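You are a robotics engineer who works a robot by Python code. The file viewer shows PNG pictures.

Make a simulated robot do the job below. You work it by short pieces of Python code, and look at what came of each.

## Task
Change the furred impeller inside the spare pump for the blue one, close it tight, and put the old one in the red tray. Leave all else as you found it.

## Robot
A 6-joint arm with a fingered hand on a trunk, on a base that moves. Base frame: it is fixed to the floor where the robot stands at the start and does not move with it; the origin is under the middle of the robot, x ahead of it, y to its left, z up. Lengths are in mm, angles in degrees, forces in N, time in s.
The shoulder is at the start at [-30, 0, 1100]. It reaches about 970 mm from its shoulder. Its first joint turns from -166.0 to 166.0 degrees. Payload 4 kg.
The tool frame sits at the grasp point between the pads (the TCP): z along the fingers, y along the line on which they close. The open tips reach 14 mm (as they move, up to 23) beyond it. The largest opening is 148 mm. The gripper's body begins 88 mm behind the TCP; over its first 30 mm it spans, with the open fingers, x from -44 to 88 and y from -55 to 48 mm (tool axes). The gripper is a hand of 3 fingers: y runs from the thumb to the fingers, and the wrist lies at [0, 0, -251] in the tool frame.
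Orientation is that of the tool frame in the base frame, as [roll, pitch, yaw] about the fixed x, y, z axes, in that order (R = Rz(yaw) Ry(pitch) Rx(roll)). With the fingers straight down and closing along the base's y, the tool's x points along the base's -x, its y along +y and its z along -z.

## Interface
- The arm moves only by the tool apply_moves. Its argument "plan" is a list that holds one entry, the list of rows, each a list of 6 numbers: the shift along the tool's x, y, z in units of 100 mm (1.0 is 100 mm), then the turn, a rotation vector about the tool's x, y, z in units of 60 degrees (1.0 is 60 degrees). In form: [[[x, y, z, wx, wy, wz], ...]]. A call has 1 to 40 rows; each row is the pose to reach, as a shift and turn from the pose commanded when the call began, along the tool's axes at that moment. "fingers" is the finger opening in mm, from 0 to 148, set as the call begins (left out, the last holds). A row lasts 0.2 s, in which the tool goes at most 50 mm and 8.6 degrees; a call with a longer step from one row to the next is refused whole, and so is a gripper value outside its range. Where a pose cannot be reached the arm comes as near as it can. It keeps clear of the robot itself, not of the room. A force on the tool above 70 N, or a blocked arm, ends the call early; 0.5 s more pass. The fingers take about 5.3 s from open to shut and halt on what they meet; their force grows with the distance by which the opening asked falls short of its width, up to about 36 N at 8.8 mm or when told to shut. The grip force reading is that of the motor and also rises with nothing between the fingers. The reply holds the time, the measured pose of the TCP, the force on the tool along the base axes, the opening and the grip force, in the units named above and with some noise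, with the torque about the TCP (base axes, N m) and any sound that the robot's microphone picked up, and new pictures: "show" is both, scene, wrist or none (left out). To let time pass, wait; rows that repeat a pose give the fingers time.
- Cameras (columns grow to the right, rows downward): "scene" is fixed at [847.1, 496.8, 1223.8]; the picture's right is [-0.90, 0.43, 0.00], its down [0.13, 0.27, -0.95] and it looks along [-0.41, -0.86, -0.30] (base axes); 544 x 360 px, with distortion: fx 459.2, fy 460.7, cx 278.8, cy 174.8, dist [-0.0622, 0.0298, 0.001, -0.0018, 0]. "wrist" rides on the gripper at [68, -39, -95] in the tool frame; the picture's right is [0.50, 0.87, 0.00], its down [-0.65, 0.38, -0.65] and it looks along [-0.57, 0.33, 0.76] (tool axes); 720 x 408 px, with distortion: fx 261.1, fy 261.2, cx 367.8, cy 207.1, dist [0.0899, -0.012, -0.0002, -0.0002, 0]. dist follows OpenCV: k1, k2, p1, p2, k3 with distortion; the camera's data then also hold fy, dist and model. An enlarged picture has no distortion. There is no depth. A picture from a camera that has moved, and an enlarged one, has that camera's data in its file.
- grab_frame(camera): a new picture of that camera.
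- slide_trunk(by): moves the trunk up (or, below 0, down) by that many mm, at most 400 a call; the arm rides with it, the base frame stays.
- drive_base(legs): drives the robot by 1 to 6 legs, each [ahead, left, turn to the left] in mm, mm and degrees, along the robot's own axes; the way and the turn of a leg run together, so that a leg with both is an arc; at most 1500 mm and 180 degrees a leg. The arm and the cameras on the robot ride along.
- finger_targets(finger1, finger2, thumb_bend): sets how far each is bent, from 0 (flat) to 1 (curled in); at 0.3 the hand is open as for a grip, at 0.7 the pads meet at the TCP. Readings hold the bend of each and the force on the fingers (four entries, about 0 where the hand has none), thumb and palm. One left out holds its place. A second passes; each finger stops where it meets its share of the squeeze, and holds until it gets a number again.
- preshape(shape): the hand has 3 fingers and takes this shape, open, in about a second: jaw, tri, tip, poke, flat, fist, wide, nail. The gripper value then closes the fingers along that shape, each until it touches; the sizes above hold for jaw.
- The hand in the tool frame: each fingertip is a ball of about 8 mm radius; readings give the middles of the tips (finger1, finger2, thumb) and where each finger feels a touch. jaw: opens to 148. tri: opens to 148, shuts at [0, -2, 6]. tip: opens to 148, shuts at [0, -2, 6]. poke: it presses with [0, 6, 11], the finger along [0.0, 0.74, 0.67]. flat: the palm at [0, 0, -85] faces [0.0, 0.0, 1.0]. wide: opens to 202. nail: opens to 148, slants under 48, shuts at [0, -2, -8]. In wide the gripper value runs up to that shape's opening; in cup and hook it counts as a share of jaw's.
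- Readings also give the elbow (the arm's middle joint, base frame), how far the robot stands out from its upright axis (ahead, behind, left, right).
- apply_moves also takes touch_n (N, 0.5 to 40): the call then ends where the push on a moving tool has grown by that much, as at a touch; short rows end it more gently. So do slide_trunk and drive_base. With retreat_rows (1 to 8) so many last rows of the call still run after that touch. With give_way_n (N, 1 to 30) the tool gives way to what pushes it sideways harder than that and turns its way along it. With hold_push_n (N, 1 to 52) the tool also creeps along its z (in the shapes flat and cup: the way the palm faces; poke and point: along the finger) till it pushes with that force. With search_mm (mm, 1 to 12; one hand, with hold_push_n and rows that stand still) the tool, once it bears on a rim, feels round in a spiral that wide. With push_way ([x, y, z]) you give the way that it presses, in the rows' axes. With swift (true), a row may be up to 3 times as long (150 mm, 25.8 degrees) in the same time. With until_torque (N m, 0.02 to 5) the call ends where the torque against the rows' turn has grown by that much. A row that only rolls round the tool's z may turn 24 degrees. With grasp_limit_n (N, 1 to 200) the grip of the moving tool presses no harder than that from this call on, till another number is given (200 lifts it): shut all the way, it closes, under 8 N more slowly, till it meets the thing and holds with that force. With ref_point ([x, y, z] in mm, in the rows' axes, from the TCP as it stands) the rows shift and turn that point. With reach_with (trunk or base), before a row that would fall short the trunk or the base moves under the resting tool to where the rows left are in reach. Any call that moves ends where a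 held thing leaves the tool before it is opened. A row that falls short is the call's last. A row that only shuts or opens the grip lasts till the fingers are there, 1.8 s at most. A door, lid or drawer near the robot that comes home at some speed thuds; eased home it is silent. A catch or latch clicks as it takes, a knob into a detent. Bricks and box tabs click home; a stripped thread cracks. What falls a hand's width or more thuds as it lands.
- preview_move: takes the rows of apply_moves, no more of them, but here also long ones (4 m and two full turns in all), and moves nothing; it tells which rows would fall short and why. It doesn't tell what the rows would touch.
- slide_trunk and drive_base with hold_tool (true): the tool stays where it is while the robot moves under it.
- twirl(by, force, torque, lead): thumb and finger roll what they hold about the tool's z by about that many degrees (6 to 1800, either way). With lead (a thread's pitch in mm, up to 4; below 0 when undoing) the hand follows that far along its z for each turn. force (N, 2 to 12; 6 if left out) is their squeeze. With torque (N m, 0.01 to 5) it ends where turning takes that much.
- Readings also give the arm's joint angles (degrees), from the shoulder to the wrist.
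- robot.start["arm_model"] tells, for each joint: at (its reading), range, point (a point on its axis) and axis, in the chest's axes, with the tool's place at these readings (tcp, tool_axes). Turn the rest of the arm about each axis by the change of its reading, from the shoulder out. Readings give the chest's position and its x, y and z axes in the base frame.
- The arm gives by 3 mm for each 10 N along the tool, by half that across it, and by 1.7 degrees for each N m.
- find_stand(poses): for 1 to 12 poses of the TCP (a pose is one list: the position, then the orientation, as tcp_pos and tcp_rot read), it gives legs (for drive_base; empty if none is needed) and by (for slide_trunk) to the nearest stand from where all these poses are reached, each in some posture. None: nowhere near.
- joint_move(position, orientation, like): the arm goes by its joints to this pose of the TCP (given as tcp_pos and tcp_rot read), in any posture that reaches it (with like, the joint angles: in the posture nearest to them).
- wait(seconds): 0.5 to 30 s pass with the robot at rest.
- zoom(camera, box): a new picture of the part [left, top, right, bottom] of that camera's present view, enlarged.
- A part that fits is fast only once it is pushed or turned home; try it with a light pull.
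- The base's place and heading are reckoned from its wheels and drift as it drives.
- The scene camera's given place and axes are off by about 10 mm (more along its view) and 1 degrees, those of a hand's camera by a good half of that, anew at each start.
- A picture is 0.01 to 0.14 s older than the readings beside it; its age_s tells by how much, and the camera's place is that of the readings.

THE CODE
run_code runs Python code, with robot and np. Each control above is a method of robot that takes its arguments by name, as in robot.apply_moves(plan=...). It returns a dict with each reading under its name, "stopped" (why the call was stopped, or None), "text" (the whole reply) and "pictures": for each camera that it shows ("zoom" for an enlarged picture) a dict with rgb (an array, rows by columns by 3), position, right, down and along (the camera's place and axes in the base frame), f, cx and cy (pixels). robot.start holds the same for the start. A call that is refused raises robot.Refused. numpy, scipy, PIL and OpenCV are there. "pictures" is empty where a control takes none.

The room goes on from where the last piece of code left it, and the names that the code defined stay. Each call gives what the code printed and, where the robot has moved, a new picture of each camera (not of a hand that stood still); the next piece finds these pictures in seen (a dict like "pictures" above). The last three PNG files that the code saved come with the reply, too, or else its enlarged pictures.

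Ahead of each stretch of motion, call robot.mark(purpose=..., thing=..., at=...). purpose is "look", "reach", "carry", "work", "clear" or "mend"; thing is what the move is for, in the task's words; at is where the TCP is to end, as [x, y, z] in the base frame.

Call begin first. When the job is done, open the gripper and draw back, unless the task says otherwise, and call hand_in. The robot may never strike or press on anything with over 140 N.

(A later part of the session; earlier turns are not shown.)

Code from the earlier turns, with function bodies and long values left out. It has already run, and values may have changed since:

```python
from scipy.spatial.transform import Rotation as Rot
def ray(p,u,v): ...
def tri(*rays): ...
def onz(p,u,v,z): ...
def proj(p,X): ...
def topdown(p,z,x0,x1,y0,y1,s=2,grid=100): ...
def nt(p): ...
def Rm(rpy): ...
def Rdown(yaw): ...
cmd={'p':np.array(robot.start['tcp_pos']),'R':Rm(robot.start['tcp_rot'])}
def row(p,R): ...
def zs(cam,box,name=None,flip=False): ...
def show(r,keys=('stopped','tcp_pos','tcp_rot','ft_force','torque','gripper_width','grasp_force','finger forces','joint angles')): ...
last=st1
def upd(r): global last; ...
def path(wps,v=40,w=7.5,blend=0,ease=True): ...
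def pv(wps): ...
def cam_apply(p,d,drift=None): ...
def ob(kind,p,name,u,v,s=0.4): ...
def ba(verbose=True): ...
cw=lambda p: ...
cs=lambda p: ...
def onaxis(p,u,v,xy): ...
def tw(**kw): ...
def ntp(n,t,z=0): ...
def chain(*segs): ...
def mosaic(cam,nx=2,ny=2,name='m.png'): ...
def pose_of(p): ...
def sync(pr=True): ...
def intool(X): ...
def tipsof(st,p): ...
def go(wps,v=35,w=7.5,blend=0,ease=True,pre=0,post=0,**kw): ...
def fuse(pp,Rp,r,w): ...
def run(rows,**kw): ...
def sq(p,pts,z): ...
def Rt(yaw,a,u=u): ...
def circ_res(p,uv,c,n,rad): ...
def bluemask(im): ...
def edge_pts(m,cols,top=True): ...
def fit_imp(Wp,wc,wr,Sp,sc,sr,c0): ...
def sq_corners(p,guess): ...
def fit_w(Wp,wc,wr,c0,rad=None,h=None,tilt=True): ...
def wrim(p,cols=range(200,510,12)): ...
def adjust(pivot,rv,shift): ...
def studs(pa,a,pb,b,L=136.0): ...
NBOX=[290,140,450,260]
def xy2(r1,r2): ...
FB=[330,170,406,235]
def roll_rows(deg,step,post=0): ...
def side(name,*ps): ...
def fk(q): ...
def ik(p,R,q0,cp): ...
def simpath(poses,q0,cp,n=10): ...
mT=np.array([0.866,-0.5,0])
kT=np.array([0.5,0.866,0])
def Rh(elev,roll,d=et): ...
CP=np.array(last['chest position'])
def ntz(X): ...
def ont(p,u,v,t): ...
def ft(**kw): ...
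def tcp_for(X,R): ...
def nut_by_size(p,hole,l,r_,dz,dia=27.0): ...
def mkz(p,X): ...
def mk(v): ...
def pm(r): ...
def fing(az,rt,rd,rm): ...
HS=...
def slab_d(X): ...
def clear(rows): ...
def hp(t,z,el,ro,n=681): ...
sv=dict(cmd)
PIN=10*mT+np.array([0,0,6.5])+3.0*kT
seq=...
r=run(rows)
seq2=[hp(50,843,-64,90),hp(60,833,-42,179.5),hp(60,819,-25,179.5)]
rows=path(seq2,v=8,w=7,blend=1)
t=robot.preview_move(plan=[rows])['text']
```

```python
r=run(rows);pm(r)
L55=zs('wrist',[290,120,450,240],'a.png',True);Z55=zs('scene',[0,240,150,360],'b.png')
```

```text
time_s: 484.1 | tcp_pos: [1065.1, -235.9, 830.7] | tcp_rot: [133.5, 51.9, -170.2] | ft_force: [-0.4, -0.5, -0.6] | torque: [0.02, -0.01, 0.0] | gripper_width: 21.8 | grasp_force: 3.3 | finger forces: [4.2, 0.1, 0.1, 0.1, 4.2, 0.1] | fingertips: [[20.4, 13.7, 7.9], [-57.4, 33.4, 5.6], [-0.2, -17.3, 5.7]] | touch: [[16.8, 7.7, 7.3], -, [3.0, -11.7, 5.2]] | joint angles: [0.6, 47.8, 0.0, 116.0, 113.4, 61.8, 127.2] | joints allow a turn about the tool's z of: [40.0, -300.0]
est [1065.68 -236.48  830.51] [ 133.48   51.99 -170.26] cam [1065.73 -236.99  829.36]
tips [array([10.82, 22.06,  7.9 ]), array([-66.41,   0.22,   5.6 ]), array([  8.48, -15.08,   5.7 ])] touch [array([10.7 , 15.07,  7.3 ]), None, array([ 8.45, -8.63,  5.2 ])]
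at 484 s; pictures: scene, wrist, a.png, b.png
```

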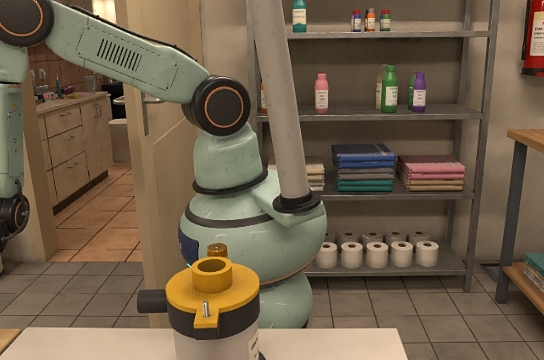

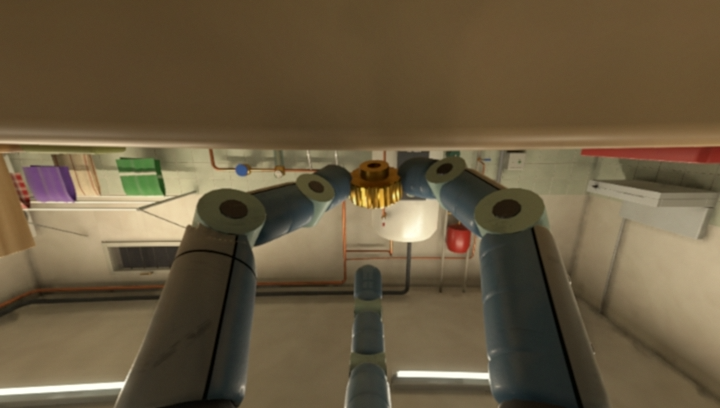

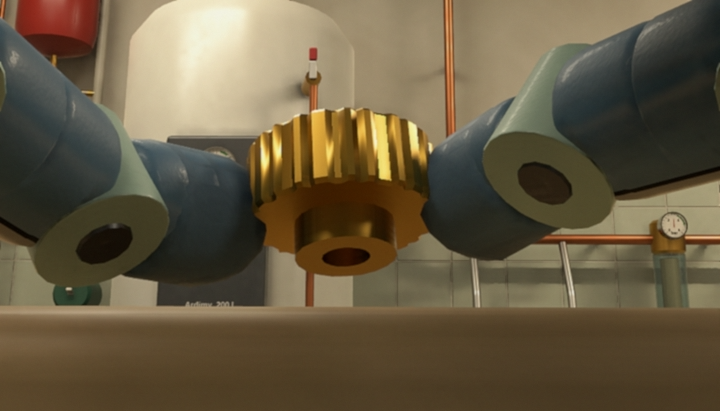

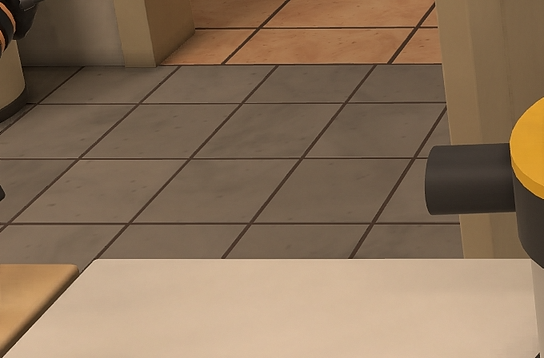

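```python
rows=chain(([hp(60,816,-25,184)],dict(v=2,w=2.5,ease=False)),([hp(60,805,-25,184)],dict(v=1,ease=False)))
r=run(rows,touch_n=1.5);pm(r);print(ntz(cmd['p']+cmd['R']@PIN))
L56=zs('wrist',[290,120,450,240],'a.png',True)
```

```text
time_s: 486.7 | tcp_pos: [1066.6, -236.3, 820.6] | tcp_rot: [129.9, 48.5, -174.6] | ft_force: [0.7, 0.4, -0.3] | torque: [0.02, -0.03, 0.02] | gripper_width: 21.8 | grasp_force: 4.0 | finger forces: [4.3, 0.1, 0.0, 0.0, 4.3, 0.0] | fingertips: [[19.6, 14.0, 7.9], [-57.4, 33.4, 5.6], [-0.2, -17.3, 5.7]] | touch: [[17.3, 8.6, 6.8], -, [2.9, -11.7, 5.4]] | joint angles: [0.7, 49.2, 0.0, 115.0, 113.3, 61.9, 131.3] | joints allow a turn about the tool's z of: [40.0, -300.0] | stopped in row 11: the force on the tool changed by as much as was asked; the commanded pose now lies on the row's line, as far along as the tool got
est [1067.15 -236.38  821.23] [ 129.97   48.48 -174.7 ] cam [1067.7  -236.46  821.85]
tips [array([ 9.97, 21.92,  7.9 ]), array([-66.41,   0.22,   5.6 ]), array([  8.48, -15.08,   5.7 ])] touch [array([10.68, 16.1 ,  6.8 ]), None, array([ 8.36, -8.68,  5.4 ])]
[681.28  60.75 809.63]
at 487 s; pictures: scene, wrist, a.png
```

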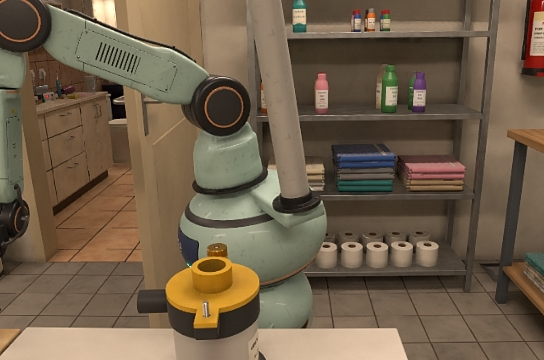

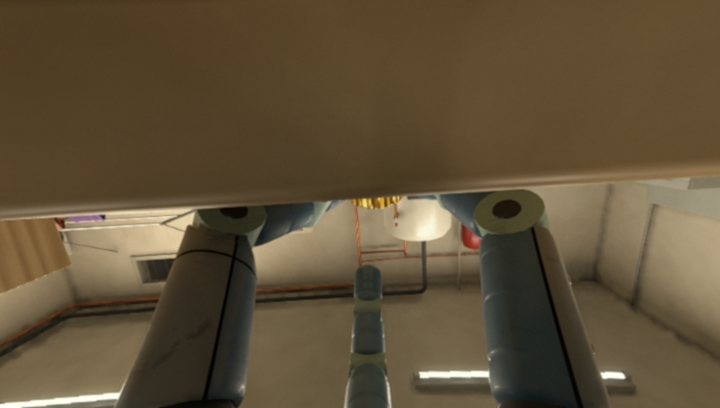

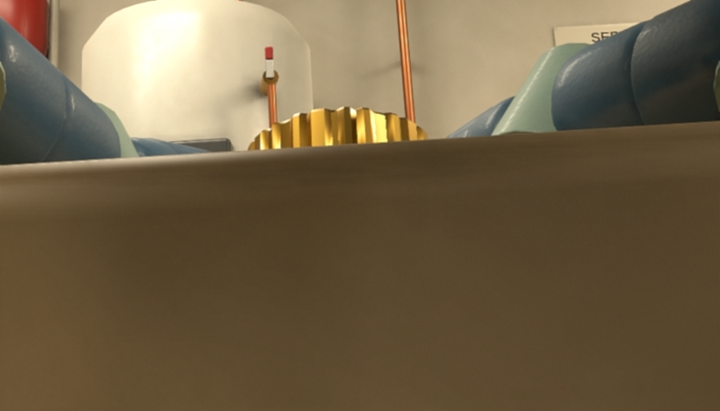

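```python
r=go([(cmd['p']+[0,0,1.0],None)],v=1.1,ease=False)
r=ft(finger1=0.585,thumb_bend=0.62);pm(r)
L57=zs('wrist',[290,120,450,240],'a.png',True)
```

```text
time_s: 487.1 | tcp_pos: [1065.7, -236.0, 821.7] | tcp_rot: [129.9, 48.5, -174.6] | ft_force: [0.5, -0.2, -0.5] | torque: [-0.01, 0.0, 0.0] | gripper_width: 21.8 | grasp_force: 4.7 | finger forces: [4.4, 0.0, 0.1, 0.1, 4.3, 0.1] | fingertips: [[19.6, 14.0, 7.9], [-57.4, 33.4, 5.6], [-0.2, -17.3, 5.7]] | touch: [[16.6, 8.8, 7.2], -, [3.4, -11.9, 5.3]] | joint angles: [0.6, 49.0, 0.0, 115.0, 113.3, 61.9, 131.4] | joints allow a turn about the tool's z of: [40.0, -300.0]
est [1067.07 -236.23  822.01] [ 129.94   48.46 -174.72] cam [1068.21 -236.03  821.66]
time_s: 488.4 | tcp_pos: [1067.6, -235.9, 822.2] | tcp_rot: [130.0, 48.6, -174.7] | ft_force: [0.1, 0.8, 2.0] | mean force: [-0.06, 0.09, 0.38] | torque: [-0.04, -0.02, -0.03] | gripper_width: 30.5 | grasp_force: 1.4 | shape: fingers | bend: [0.58, 0.38, 0.62] | finger forces: [0.8, 0.0, 0.0, 0.1, 1.4, 0.0] | fingertips: [[24.8, 15.5, 7.9], [-57.4, 33.4, 5.6], [0.1, -22.9, 5.8]] | touch: [[32.2, 14.2, 12.1], -, [5.0, -29.1, 10.0]]
tips [array([13.73, 25.82,  7.9 ]), array([-66.41,   0.22,   5.6 ]), array([ 11.54, -19.78,   5.8 ])] touch [array([20.79, 28.4 , 12.1 ]), None, array([ 18.88, -22.7 ,  10.  ])]
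at 488 s; pictures: scene, wrist, a.png
```

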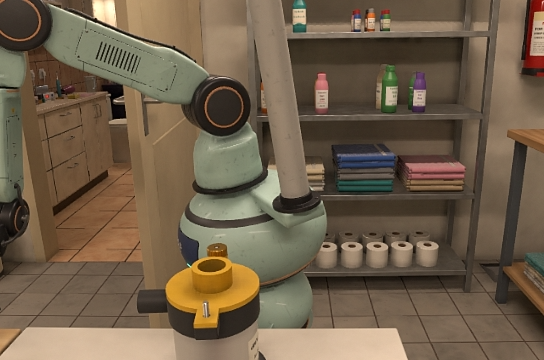

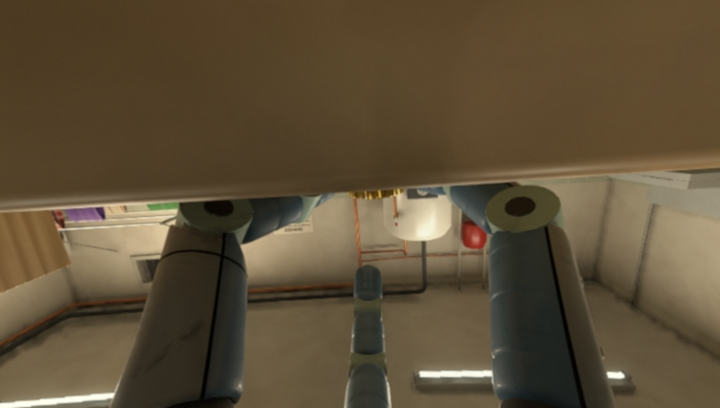

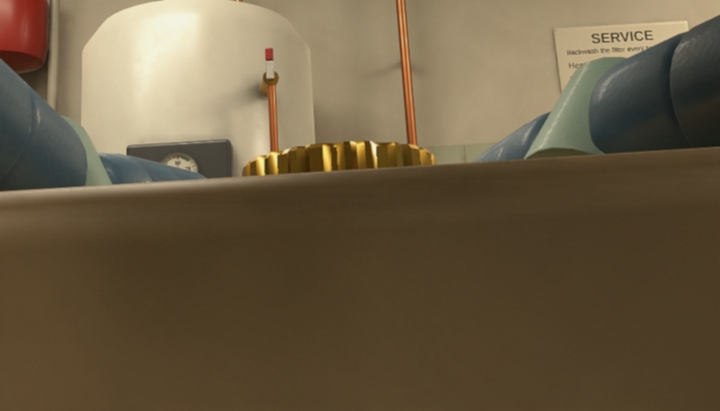

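```python
robot.mark(purpose='mend',thing='dropped nut',at=list(ntp(681,60,817)))
r=go([(cmd['p']+[0,0,28],None)],v=7,ease=False)
s3=[hp(60,853,-45,140),hp(60,856,-70,70),(ntp(681,59,843),Rh(-90,10))]
simpath([(cmd['p'],cmd['R'])]+s3,last['joint angles'],CP)
rows=path(s3,v=10,w=8,blend=1);clear(rows);t=robot.preview_move(plan=[rows])['text'];print(len(rows),t[:200],max(np.linalg.norm(rw[3:])*60 for rw in rows))
L58=zs('wrist',[290,80,450,220],'b.png',True)
if t.startswith('every'):
    r=run(rows,fingers=42,grasp_limit_n=6);print(r['shape'],r['bend'])
    L59=zs('wrist',[290,120,450,240],'a.png')
```

```text
time_s: 489.2 | tcp_pos: [1065.2, -236.7, 837.6] | tcp_rot: [130.1, 48.5, -174.8] | ft_force: [-0.3, -0.1, -0.3] | torque: [-0.03, 0.01, 0.02] | gripper_width: 32.0 | grasp_force: 0.1 | finger forces: [0.1, 0.1, 0.0, 0.0, 0.0, 0.0] | fingertips: [[25.4, 14.7, 5.6], [-57.4, 33.4, 5.6], [0.1, -22.9, 5.8]] | joint angles: [0.7, 46.5, 0.0, 116.5, 112.7, 61.5, 132.4] | joints allow a turn about the tool's z of: [40.0, -300.0] | stopped in row 3: the held thing left the tool; the commanded pose is now the measured one
est [1065.06 -236.87  837.36] [ 130.06   48.49 -174.84] cam [1064.92 -237.05  837.11]
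[ -6.  34. 117. 100.  36. 109.] min|q6| 36.0 err 0.0
[-15.  31. 108.  34.  23. 112.] min|q6| 23.0 err 0.0
[-21.  39.  92.  -5.  41.  92.] min|q6| 25.0 err 0.0
{'pinch': np.float64(16.7), 'f2': np.float64(28.0), 'cam': np.float64(27.0), 'palm': np.float64(47.3), 'nut': np.float64(10.4)}
26 every row is in reach
fingertips at the last pose, as now bent (base frame): [[1093.0, -238.0, 837.0], [1022.0, -288.0, 837.0], [1054.0, -214.0, 837.0]] 175.0599166379193
time_s: 494.8 | tcp_pos: [1063.1, -235.1, 843.7] | tcp_rot: [180.0, -0.2, 23.0] | ft_force: [0.3, -0.1, 0.0] | torque: [-0.01, -0.01, -0.01] | gripper_width: 42.0 | grasp_force: 0.0 | finger forces: [0.0, 0.0, 0.1, 0.0, 0.0, 0.0] | fingertips: [[24.6, 13.6, 5.5], [-24.6, 13.9, 5.1], [-0.9, -29.0, 6.6]] | joint angles: [-21.2, 38.3, 0.0, 92.3, -4.9, 41.1, 91.9] | joints allow a turn about the tool's z of: [80.0, -260.0]
est [1063.34 -234.66  843.24] [179.99  -0.08  22.98] cam [1062.93 -234.41  843.52]
tip [0.58, 0.59, 0.58]
at 495 s; pictures: scene, wrist, b.png, a.png
```

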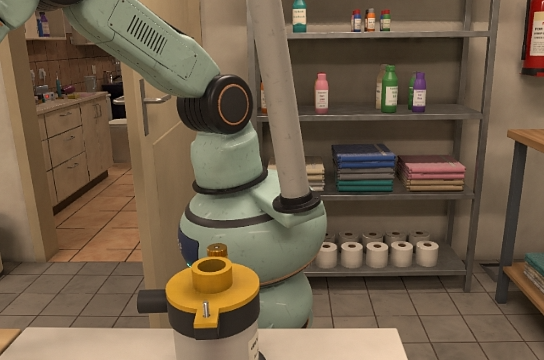

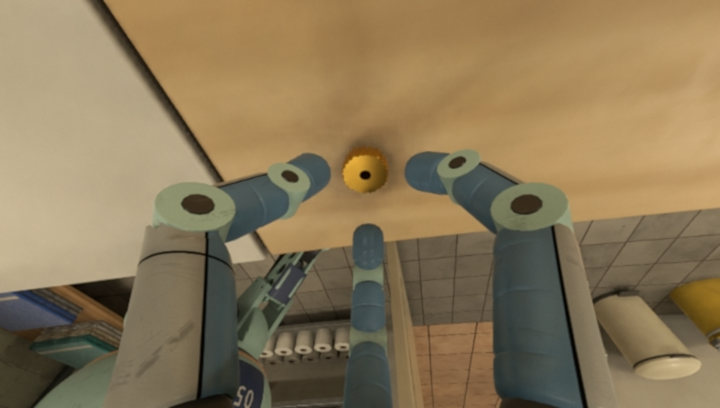

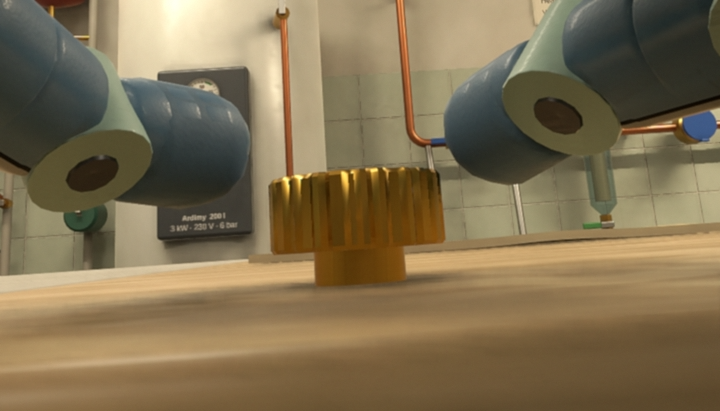

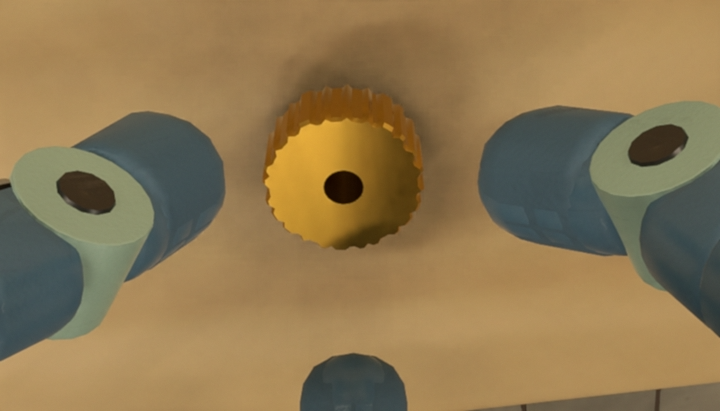

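```python
nb=onz(cw(L59),344,187,816.8);print(nb,nut_by_size(L59,(344,187),(263,183),(424,183),-1))
ta=np.r_[(nb+cmd['p']-pose_of(L59)[0])[:2],817.3];print(ta)
robot.mark(purpose='reach',thing='near nut of the pump cover',at=list(ta))
r=go([(ta+[0,0,12],Rdown(23)),(ta,Rdown(23))],v=8,touch_n=3)
N60=zs('wrist',NBOX,'a.png')
r=run([[0.]*6]*2,fingers=0,grasp_limit_n=6)
N61=zs('wrist',NBOX,'b.png')
```

```text
[1061.75 -233.47  816.8 ] [1061.63 -233.62  816.5 ]
[1062.17 -233.72  817.3 ]
time_s: 496.4 | tcp_pos: [1062.5, -234.4, 817.7] | tcp_rot: [180.0, -0.2, 22.9] | ft_force: [0.7, 1.4, 0.3] | torque: [0.0, 0.02, 0.01] | gripper_width: 42.0 | grasp_force: 0.0 | finger forces: [0.0, 0.0, 0.1, 0.0, 0.0, 0.0] | fingertips: [[24.6, 13.6, 5.5], [-24.6, 13.9, 5.1], [-0.9, -29.0, 6.6]] | joint angles: [-21.1, 41.1, 0.0, 92.2, -5.2, 38.4, 92.3] | joints allow a turn about the tool's z of: [80.0, -260.0]
est [1062.05 -234.    817.36] [179.99  -0.08  22.94] cam [1061.23 -234.42  817.21]
time_s: 498.0 | tcp_pos: [1062.5, -234.4, 817.2] | tcp_rot: [180.0, -0.2, 22.9] | ft_force: [0.9, 0.0, 0.0] | mean force: [0.29, 0.12, 0.22] | torque: [0.01, -0.01, 0.0] | gripper_width: 22.2 | grasp_force: 6.0 | finger forces: [5.4, 6.0, 0.0, 0.1, 5.1, 0.0] | fingertips: [[15.7, 8.8, 6.1], [-16.1, 9.4, 5.8], [0.4, -18.7, 6.3]] | touch: [[11.2, 6.8, 5.7], [-11.2, 4.9, 6.6], [-1.1, -14.0, 6.1]] | joint angles: [-21.1, 41.1, 0.0, 92.2, -5.2, 38.3, 92.3] | joints allow a turn about the tool's z of: [80.0, -260.0]
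est [1061.96 -234.16  817.19] [179.98  -0.13  22.91] cam [1061.16 -234.39  816.67]
at 498 s; pictures: scene, wrist, a.png, b.png
```

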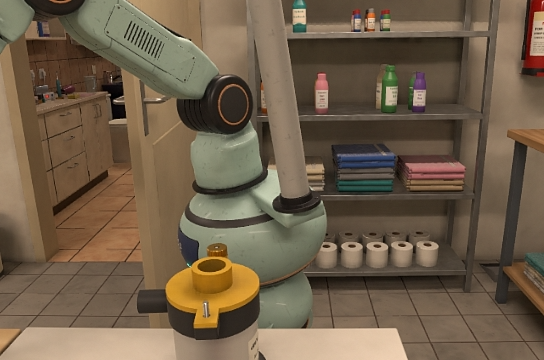

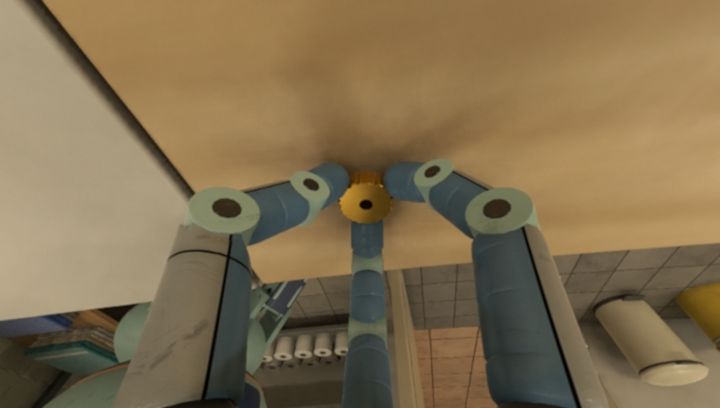

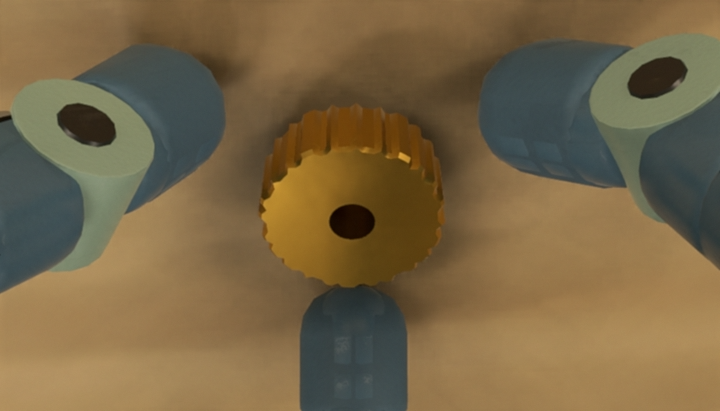

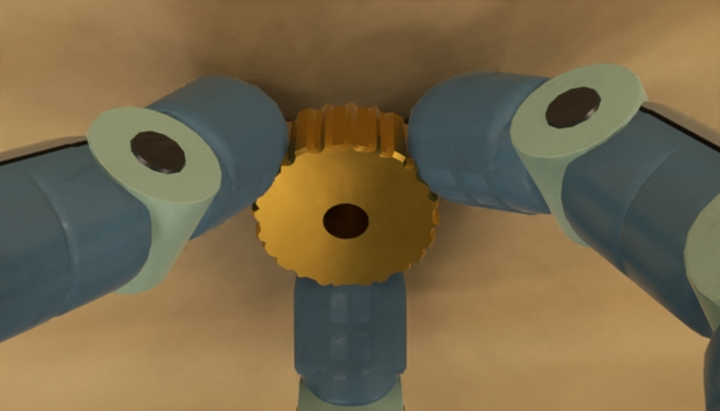

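```python
p=cmd['p'].copy()
robot.mark(purpose='carry',thing='near nut of the pump cover',at=[727,55,964])
r=go([(p+[0,0,12],None)],v=4,ease=False,grasp_limit_n=6)
ff=r['finger forces']
rows=path([(ntp(670,70,850),Rdown(28)),(ntp(430,165,995),Rdown(105)),([735,52,1002],Rdown(145)),([727,55,988],Rdown(145))],v=20,w=6,blend=1)
t=robot.preview_move(plan=[rows])['text'];print(len(rows),t[:100])
if min(ff[0],ff[1],ff[4])>3 and not r['stopped'] and t.startswith('every'):
    r=run(rows,grasp_limit_n=6)
N62=zs('wrist',[290,115,450,245],'b.png');Z62=zs('scene',[165,260,245,325],'a.png')
```

```text
time_s: 499.0 | tcp_pos: [1062.4, -234.5, 828.7] | tcp_rot: [180.0, -0.2, 22.9] | ft_force: [-0.5, 0.4, -0.9] | torque: [0.04, 0.02, -0.02] | gripper_width: 22.2 | grasp_force: 6.1 | finger forces: [5.5, 5.9, 0.0, 0.0, 4.9, 0.0] | fingertips: [[15.7, 8.8, 6.1], [-16.1, 9.4, 5.8], [0.4, -18.7, 6.3]] | touch: [[10.8, 7.6, 6.4], [-10.3, 5.7, 6.0], [-1.1, -13.5, 5.8]] | joint angles: [-21.2, 39.8, 0.0, 92.3, -5.1, 39.6, 92.2] | joints allow a turn about the tool's z of: [80.0, -260.0]
est [1061.92 -234.25  829.15] [179.98  -0.18  22.88] cam [1061.3  -234.28  829.49]
28 every row is in reach
fingertips at the last pose, as now bent (base frame): [[718.0, 71.0, 983.0], 
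time_s: 505.0 | tcp_pos: [726.8, 53.8, 989.3] | tcp_rot: [-179.5, -0.1, 145.0] | ft_force: [1.1, -0.1, -1.3] | torque: [0.06, 0.0, -0.02] | gripper_width: 22.2 | grasp_force: 5.9 | finger forces: [5.2, 5.7, 0.0, 0.1, 5.0, 0.0] | fingertips: [[16.8, 9.0, 5.9], [-16.2, 10.0, 6.4], [0.3, -19.3, 4.8]] | touch: [[10.9, 7.6, 6.4], [-11.0, 6.0, 5.8], [-0.7, -13.1, 4.8]] | joint angles: [-71.8, 26.7, 0.0, 95.3, -9.9, 56.0, 22.4] | joints allow a turn about the tool's z of: [150.0, -190.0]
est [727.33  54.15 988.18] [-179.79   -0.04  144.98] cam [728.87  51.96 987.62]
at 505 s; pictures: scene, wrist, b.png, a.png
```

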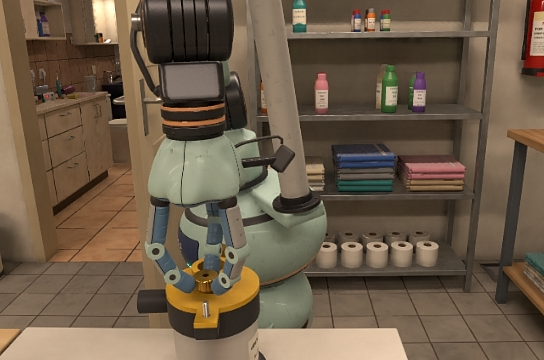

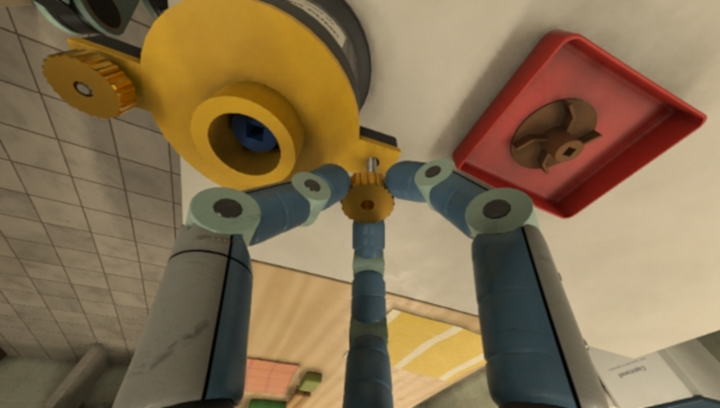

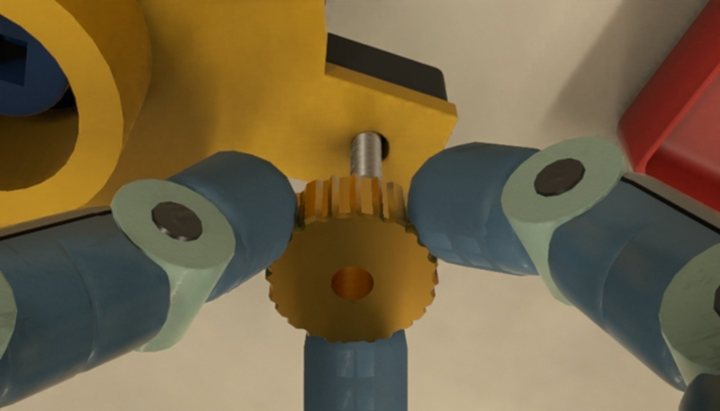

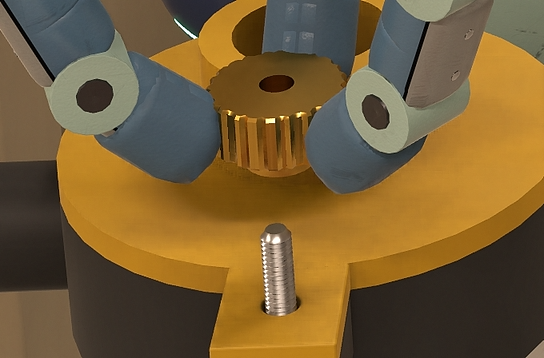

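```python
nt_=xy2(ray(cw(N62),352,283),ray(cs(Z62),277,83));st_=xy2(ray(cw(N62),367,155),ray(cs(Z62),276,228));print(nt_,st_)
d=(st_[0]-nt_[0])[:2];print(d)
r=go([(cmd['p']+[d[0],d[1],-8],Rdown(145))],v=3,ease=False,grasp_limit_n=6)
N63=zs('wrist',[290,115,450,245],'b.png');Z63=zs('scene',[165,260,245,325],'a.png')
```

```text
(array([721.5 ,  52.51, 996.66]), np.float64(983.6595342120618)) (array([724.24,  54.52, 957.24]), np.float64(953.5243034539503))
[2.74 2.01]
time_s: 505.8 | tcp_pos: [729.9, 56.2, 980.7] | tcp_rot: [-180.0, -0.2, 145.0] | ft_force: [-0.8, -0.5, 0.4] | torque: [-0.02, 0.02, 0.0] | gripper_width: 22.1 | grasp_force: 6.3 | finger forces: [4.9, 6.2, 0.1, 0.0, 5.5, 0.0] | fingertips: [[16.3, 8.6, 6.5], [-15.7, 9.1, 6.3], [0.3, -19.3, 4.8]] | touch: [[10.5, 6.6, 6.5], [-10.7, 5.7, 5.9], [-0.6, -13.2, 5.0]] | joint angles: [-71.5, 27.4, 0.0, 95.5, -10.0, 54.7, 22.4] | joints allow a turn about the tool's z of: [150.0, -190.0]
est [730.2   56.   980.69] [-180.     -0.08  144.98] cam [730.88  55.33 982.19]
at 506 s; pictures: scene, wrist, b.png, a.png
```

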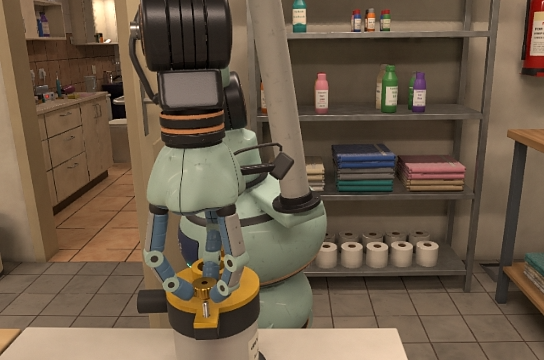

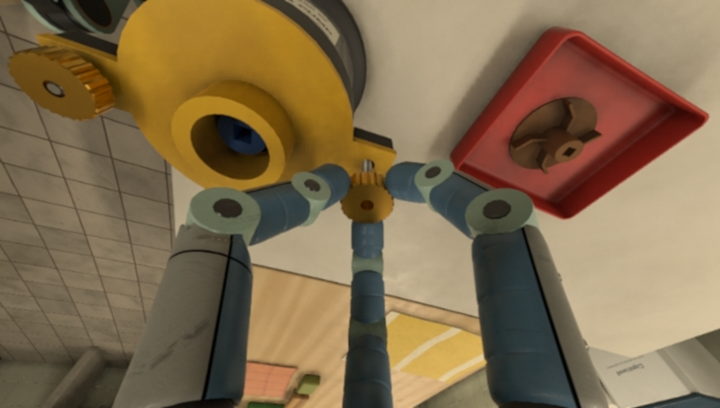

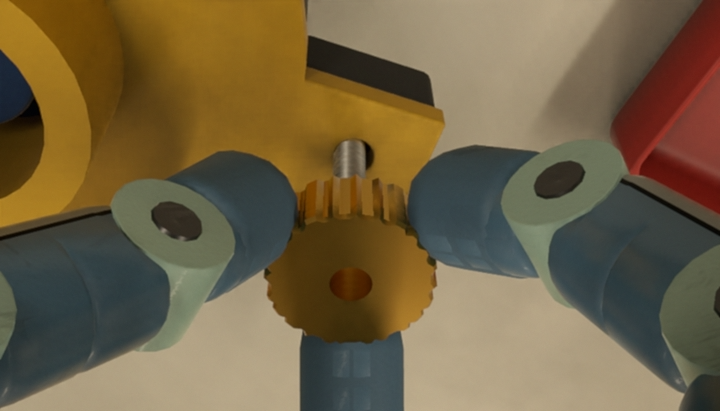

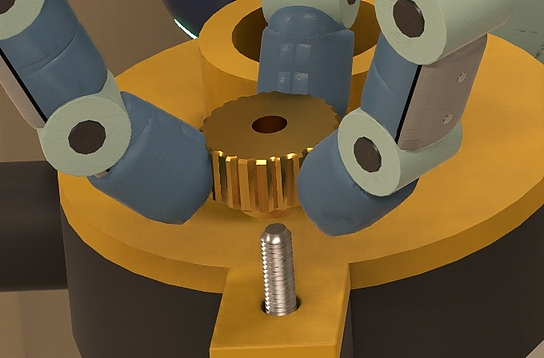

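```python
nt_=xy2(ray(cw(N63),350.5,284),ray(cs(Z63),269.5,124.5));st_=xy2(ray(cw(N63),350,160),ray(cs(Z63),276,228))
d=(st_[0]-nt_[0])[:2];print(d)
p=cmd['p'].copy()
r=go([(p+[d[0],d[1],-1.5],None),(p+[d[0],d[1],-21],None)],v=1.5,ease=False,touch_n=2,grasp_limit_n=6)
N64=zs('wrist',[290,115,450,245],'b.png');Z64=zs('scene',[165,260,245,325],'a.png')
```

```text
[ 0.06 -0.22]
time_s: 509.0 | tcp_pos: [728.7, 56.2, 963.5] | tcp_rot: [179.9, -0.2, 145.0] | ft_force: [0.7, -0.3, -0.6] | torque: [0.02, -0.01, -0.02] | gripper_width: 22.1 | grasp_force: 5.6 | finger forces: [5.1, 5.7, 0.0, 0.0, 4.8, 0.0] | fingertips: [[16.2, 10.5, 6.6], [-15.8, 10.1, 5.7], [0.1, -17.8, 4.7]] | touch: [[10.0, 7.0, 6.2], [-12.1, 7.3, 5.8], [-0.5, -12.8, 4.9]] | joint angles: [-71.3, 28.6, 0.0, 96.6, -10.3, 52.3, 22.7] | joints allow a turn about the tool's z of: [150.0, -190.0] | stopped in row 14: the force on the tool changed by as much as was asked; the commanded pose now lies on the row's line, as far along as the tool got
est [729.29  55.37 963.88] [179.92  -0.21 144.93] cam [729.87  54.53 964.27]
at 509 s; pictures: scene, wrist, b.png, a.png
```

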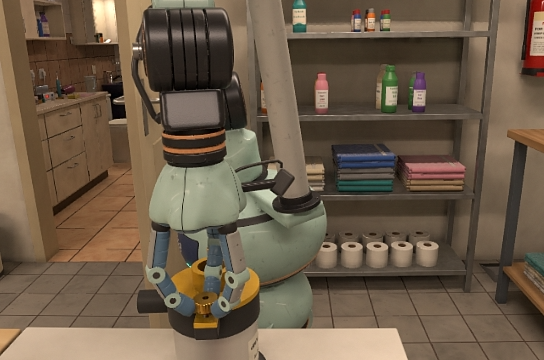

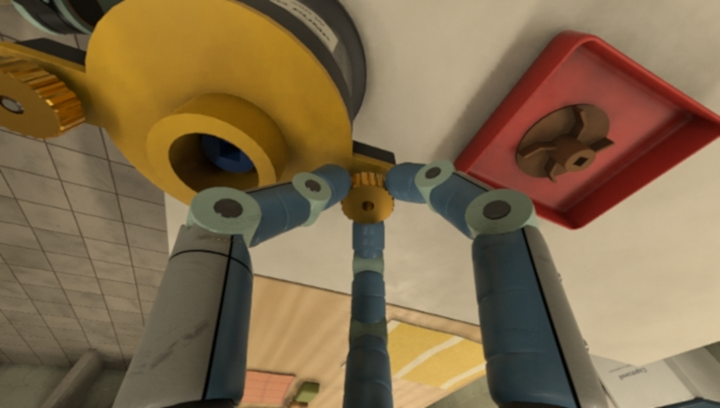

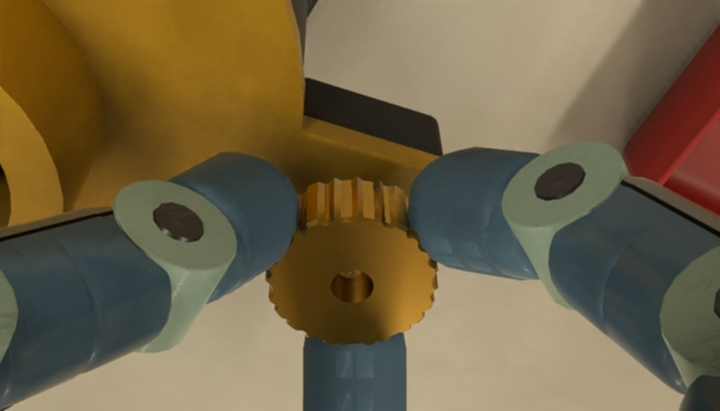

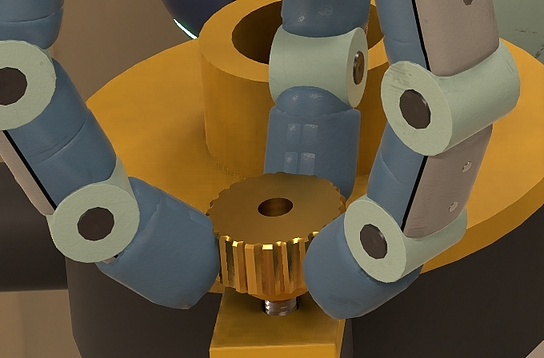

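```python
robot.mark(purpose='work',thing='near nut of the pump cover',at=[729.3,55.4,960])
r=tw(by=1800,force=7,lead=0.6,torque=0.15);fuse(None,None,r,1);print(r['joint angles'])
N65=zs('wrist',FB,'b.png');Z65=zs('scene',[165,260,245,325],'a.png')
```

```text
stopped: None time_s: 567.6 | tcp_pos: [729.0, 54.9, 960.4] | tcp_rot: [-179.8, 1.0, 14.8] | ft_force: [-0.3, 0.2, -0.9] | mean force: [0.32, -0.17, -0.35] | torque: [-0.01, 0.01, -0.02] | gripper_width: 30.4 | grasp_force: 0.0 | finger forces: [0.0, 0.1, 0.0, 0.0, 0.0, 0.0] | fingertips: [[20.3, 11.6, 5.2], [-20.8, 12.5, 6.5], [0.1, -24.4, 6.3]] | fingers rolled: 1210.0 | strokes: 8
est [729.5   54.82 960.27] [-179.79    0.96   14.82] cam [730.    54.75 960.15]
[-70.8, 29.1, 0.0, 96.4, -9.4, 52.3, 151.8]
at 568 s; pictures: scene, wrist, b.png, a.png
```

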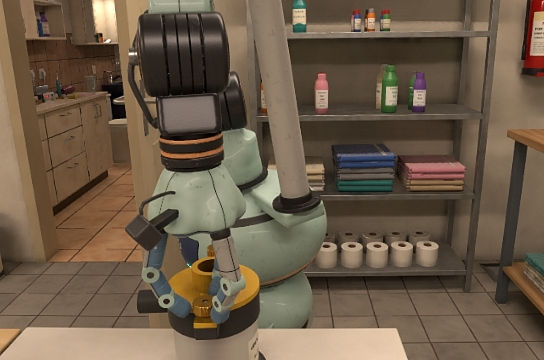

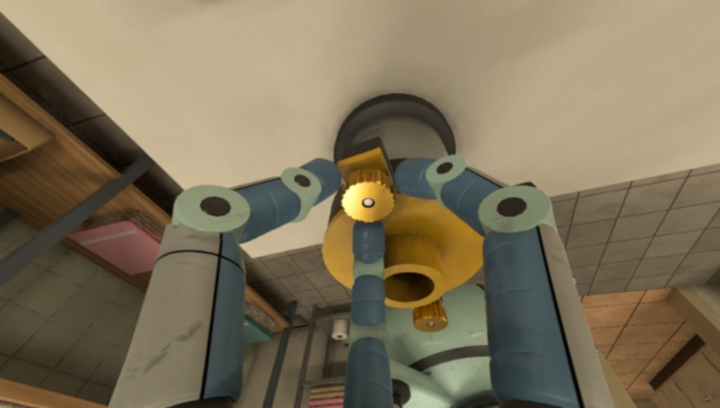

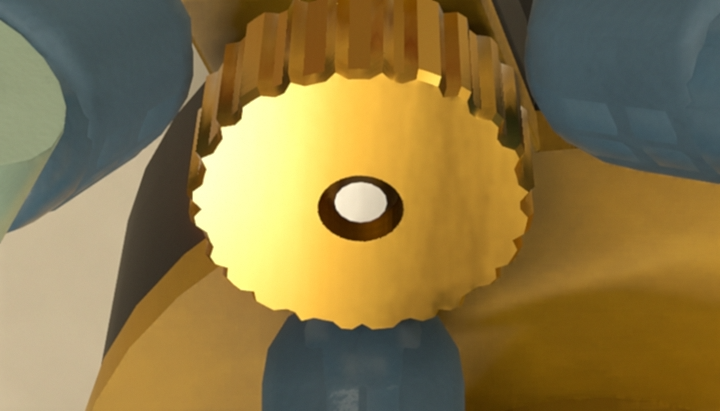

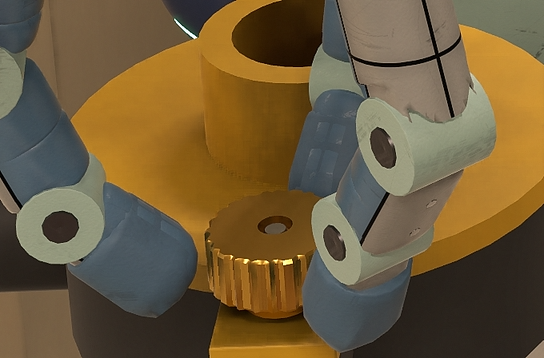

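```python
r=run(roll_rows(-312,22))
r=run([[0.]*6]*3,fingers=0,grasp_limit_n=12)
r=run(roll_rows(320,8),until_torque=0.17,grasp_limit_n=12)
N66=zs('wrist',FB,'b.png');Z66=zs('scene',[165,260,245,325],'a.png')
```

```text
time_s: 571.1 | tcp_pos: [729.4, 55.1, 960.1] | tcp_rot: [179.5, 0.6, -33.1] | ft_force: [0.8, 0.3, 0.4] | torque: [0.0, -0.03, 0.01] | gripper_width: 30.6 | grasp_force: 0.0 | finger forces: [0.0, 0.0, 0.1, 0.0, 0.0, 0.0] | fingertips: [[20.9, 11.5, 6.5], [-20.5, 11.0, 6.1], [0.1, -24.4, 6.3]] | joint angles: [-70.9, 29.0, 0.0, 96.5, -9.6, 52.3, -160.0] | joints allow a turn about the tool's z of: [330.0, -10.0]
est [729.62  55.22 960.27] [179.45   0.71 -33.17] cam [730.23  56.51 960.42]
time_s: 572.4 | tcp_pos: [729.5, 55.3, 959.6] | tcp_rot: [179.5, 0.5, -33.3] | ft_force: [-0.7, 0.0, 0.0] | mean force: [0.02, -0.1, 0.16] | torque: [0.0, -0.04, 0.04] | gripper_width: 21.7 | grasp_force: 11.5 | finger forces: [10.1, 9.5, 0.1, 0.0, 11.2, 0.0] | fingertips: [[14.5, 9.0, 5.3], [-14.8, 9.4, 5.1], [-0.8, -19.0, 6.6]] | touch: [[11.0, 6.6, 5.8], [-12.4, 5.5, 5.2], [-0.6, -14.8, 5.9]] | joint angles: [-70.8, 29.1, 0.0, 96.6, -9.7, 52.2, -159.8] | joints allow a turn about the tool's z of: [330.0, -10.0]
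est [729.73  55.41 960.12] [179.47   0.63 -33.24] cam [730.29  56.12 960.18]
time_s: 581.2 | tcp_pos: [730.2, 54.4, 958.7] | tcp_rot: [-179.9, 1.0, 6.9] | ft_force: [1.6, -3.1, 0.4] | torque: [0.0, 0.0, 0.03] | gripper_width: 22.3 | grasp_force: 12.3 | finger forces: [10.4, 10.7, 0.0, 0.0, 11.5, 0.1] | fingertips: [[15.2, 8.4, 6.6], [-15.5, 8.9, 5.5], [0.2, -18.4, 4.2]] | touch: [[10.6, 5.5, 5.8], [-11.2, 5.8, 5.1], [-0.4, -13.9, 5.0]] | joint angles: [-70.7, 29.1, 0.0, 96.6, -9.4, 52.1, 159.7] | joints allow a turn about the tool's z of: [10.0, -330.0]
est [729.8   55.06 959.45] [-179.96    0.87    6.83] cam [729.62  54.64 958.19]
at 581 s; pictures: scene, wrist, b.png, a.png
```

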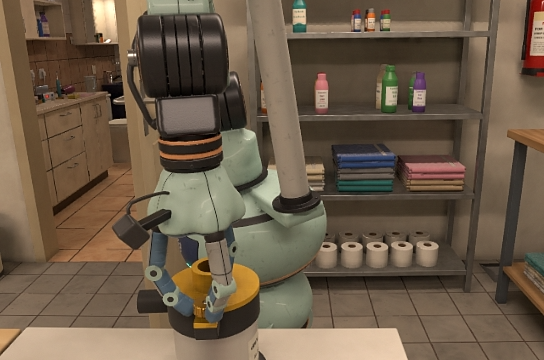

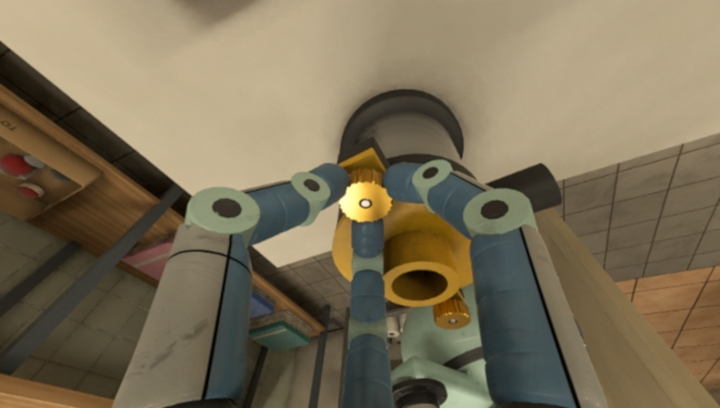

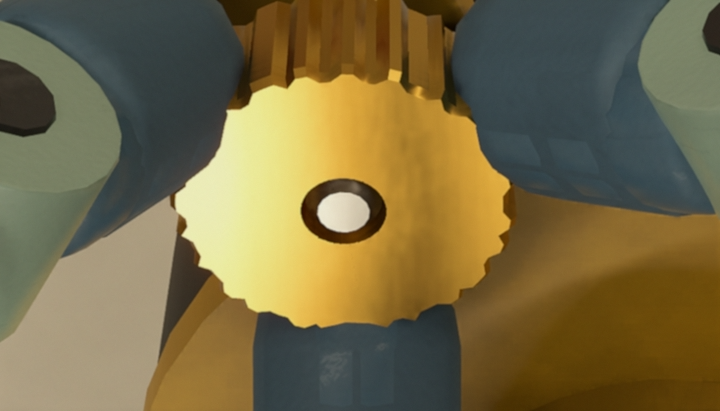

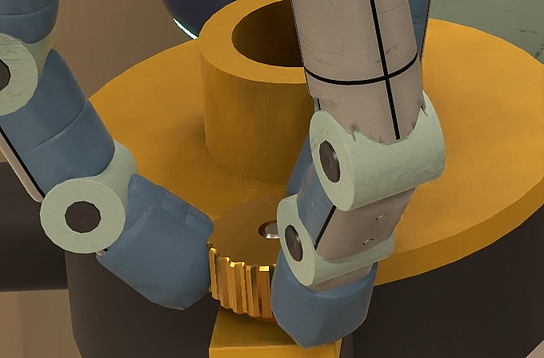

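```python
rows=[[0.]*6]*3+[[0,0,-0.01,0,0,rw[5]] for rw in [[0]*6]+roll_rows(-150,22)]
r=run(rows,fingers=30)
r=run([[0.]*6]*3,fingers=0,grasp_limit_n=13)
N67=zs('wrist',FB);ZB=[183,287,231,323];Z67=zs('scene',ZB)
r=run(roll_rows(120,4),until_torque=0.18,grasp_limit_n=13)
N68=zs('wrist',FB);Z68=zs('scene',ZB);side('a.png',N67,N68);side('b.png',Z67,Z68)
```

```text
time_s: 584.5 | tcp_pos: [728.6, 54.7, 961.1] | tcp_rot: [-179.7, -0.7, 157.1] | ft_force: [0.0, -0.7, 0.7] | torque: [0.02, -0.02, -0.02] | gripper_width: 30.9 | grasp_force: 0.1 | finger forces: [0.1, 0.1, 0.1, 0.0, 0.0, 0.1] | fingertips: [[20.5, 12.0, 6.4], [-20.1, 12.5, 6.4], [0.3, -23.3, 5.8]] | joint angles: [-70.9, 28.9, 0.0, 96.5, -9.6, 52.3, 9.7] | joints allow a turn about the tool's z of: [160.0, -180.0]
est [729.56  55.01 960.69] [-179.63   -0.75  156.92] cam [729.74  55.16 961.02]
time_s: 585.8 | tcp_pos: [728.3, 54.9, 960.9] | tcp_rot: [-179.6, -0.7, 156.9] | ft_force: [-0.6, 0.5, -0.1] | mean force: [-0.02, 0.58, 0.05] | torque: [0.0, -0.03, -0.04] | gripper_width: 21.5 | grasp_force: 9.7 | finger forces: [7.9, 7.7, 0.0, 0.0, 7.1, 0.0] | fingertips: [[16.2, 8.4, 6.3], [-15.8, 9.6, 5.3], [0.0, -18.4, 4.8]] | touch: [[11.2, 6.9, 5.6], [-11.7, 7.1, 6.2], [-1.2, -11.9, 4.9]] | joint angles: [-70.9, 29.0, 0.0, 96.5, -9.6, 52.3, 10.0] | joints allow a turn about the tool's z of: [160.0, -180.0]
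est [729.29  54.85 960.74] [-179.63   -0.72  156.91] cam [729.48  54.33 960.71]
time_s: 590.6 | tcp_pos: [729.6, 56.6, 961.2] | tcp_rot: [-179.1, -0.4, 101.1] | ft_force: [1.1, 1.0, 0.7] | torque: [0.04, -0.01, 0.17] | gripper_width: 22.2 | grasp_force: 13.2 | finger forces: [12.7, 13.1, 0.0, 0.1, 9.5, 0.1] | fingertips: [[15.6, 8.9, 5.6], [-16.3, 9.4, 4.9], [-0.1, -16.8, 5.4]] | touch: [[11.9, 6.9, 5.8], [-12.0, 6.9, 5.0], [-0.5, -11.7, 4.9]] | joint angles: [-70.9, 29.0, 0.0, 96.5, -9.4, 52.1, 65.6] | joints allow a turn about the tool's z of: [100.0, -230.0] | stopped in row 15: the torque grew by the amount asked; the commanded pose is now the measured one
est [729.56  56.56 961.49] [-179.17   -0.42  101.07] cam [729.52  56.52 961.78]
at 591 s; pictures: scene, wrist, a.png, b.png
```

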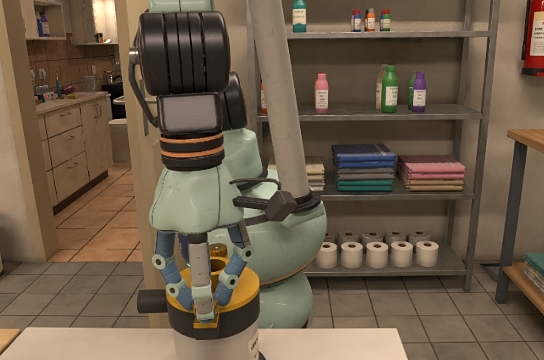

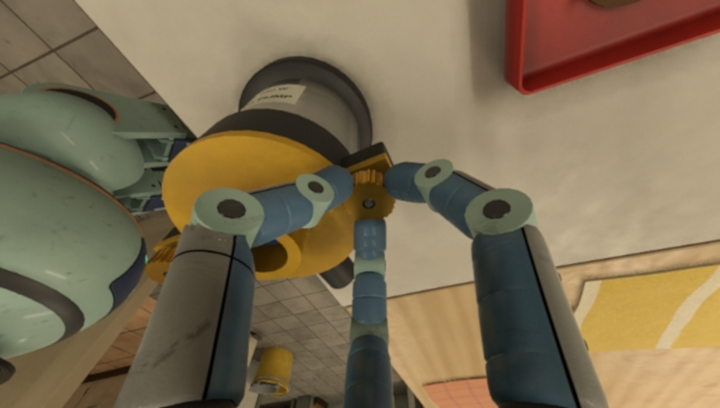

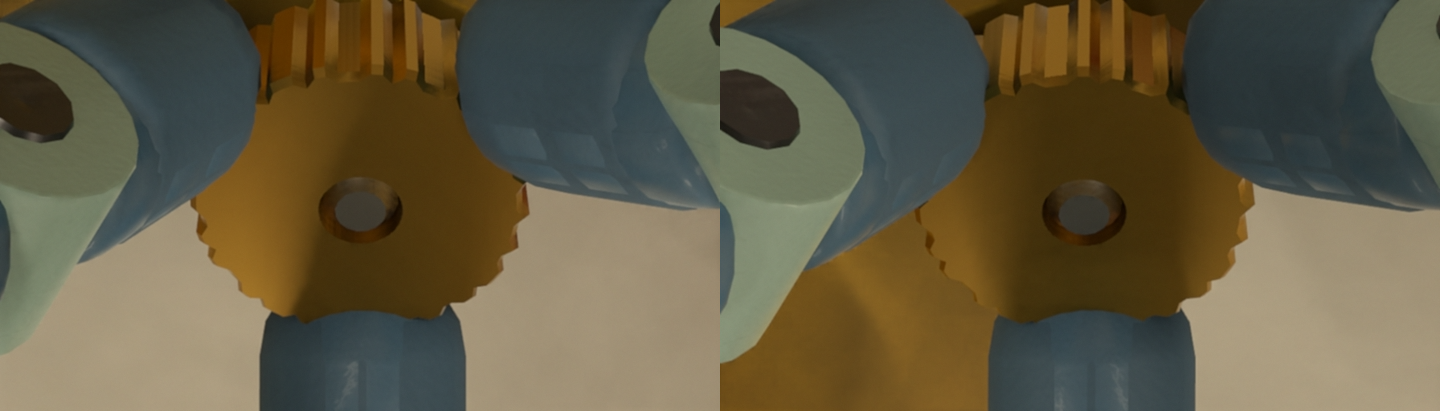

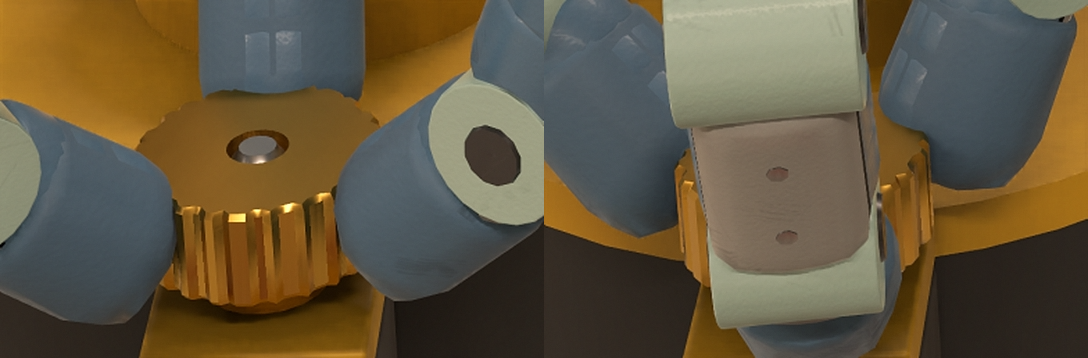

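```python
r=run(roll_rows(24,2,post=2),until_torque=0.16,grasp_limit_n=15)
N69=zs('wrist',FB);Z69=zs('scene',ZB);side('a.png',N68,N69);side('b.png',Z68,Z69)
```

```text
time_s: 594.6 | tcp_pos: [730.5, 55.3, 962.1] | tcp_rot: [-179.4, -0.3, 77.5] | ft_force: [5.4, -2.3, 0.3] | mean force: [5.75, -2.71, 0.2] | torque: [0.02, -0.05, 0.24] | gripper_width: 22.8 | grasp_force: 14.6 | finger forces: [12.8, 15.0, 0.0, 0.1, 15.2, 0.0] | fingertips: [[15.2, 9.6, 6.1], [-13.5, 9.3, 4.7], [-0.1, -17.8, 5.5]] | touch: [[11.0, 6.0, 6.5], [-11.4, 6.3, 5.5], [0.8, -13.0, 5.4]] | joint angles: [-70.8, 28.8, 0.0, 96.8, -9.7, 51.7, 89.4] | joints allow a turn about the tool's z of: [80.0, -260.0]
est [729.88  55.8  961.45] [-179.18   -0.11   77.24] cam [730.22  54.01 960.67]
at 595 s; pictures: scene, wrist, a.png, b.png
```

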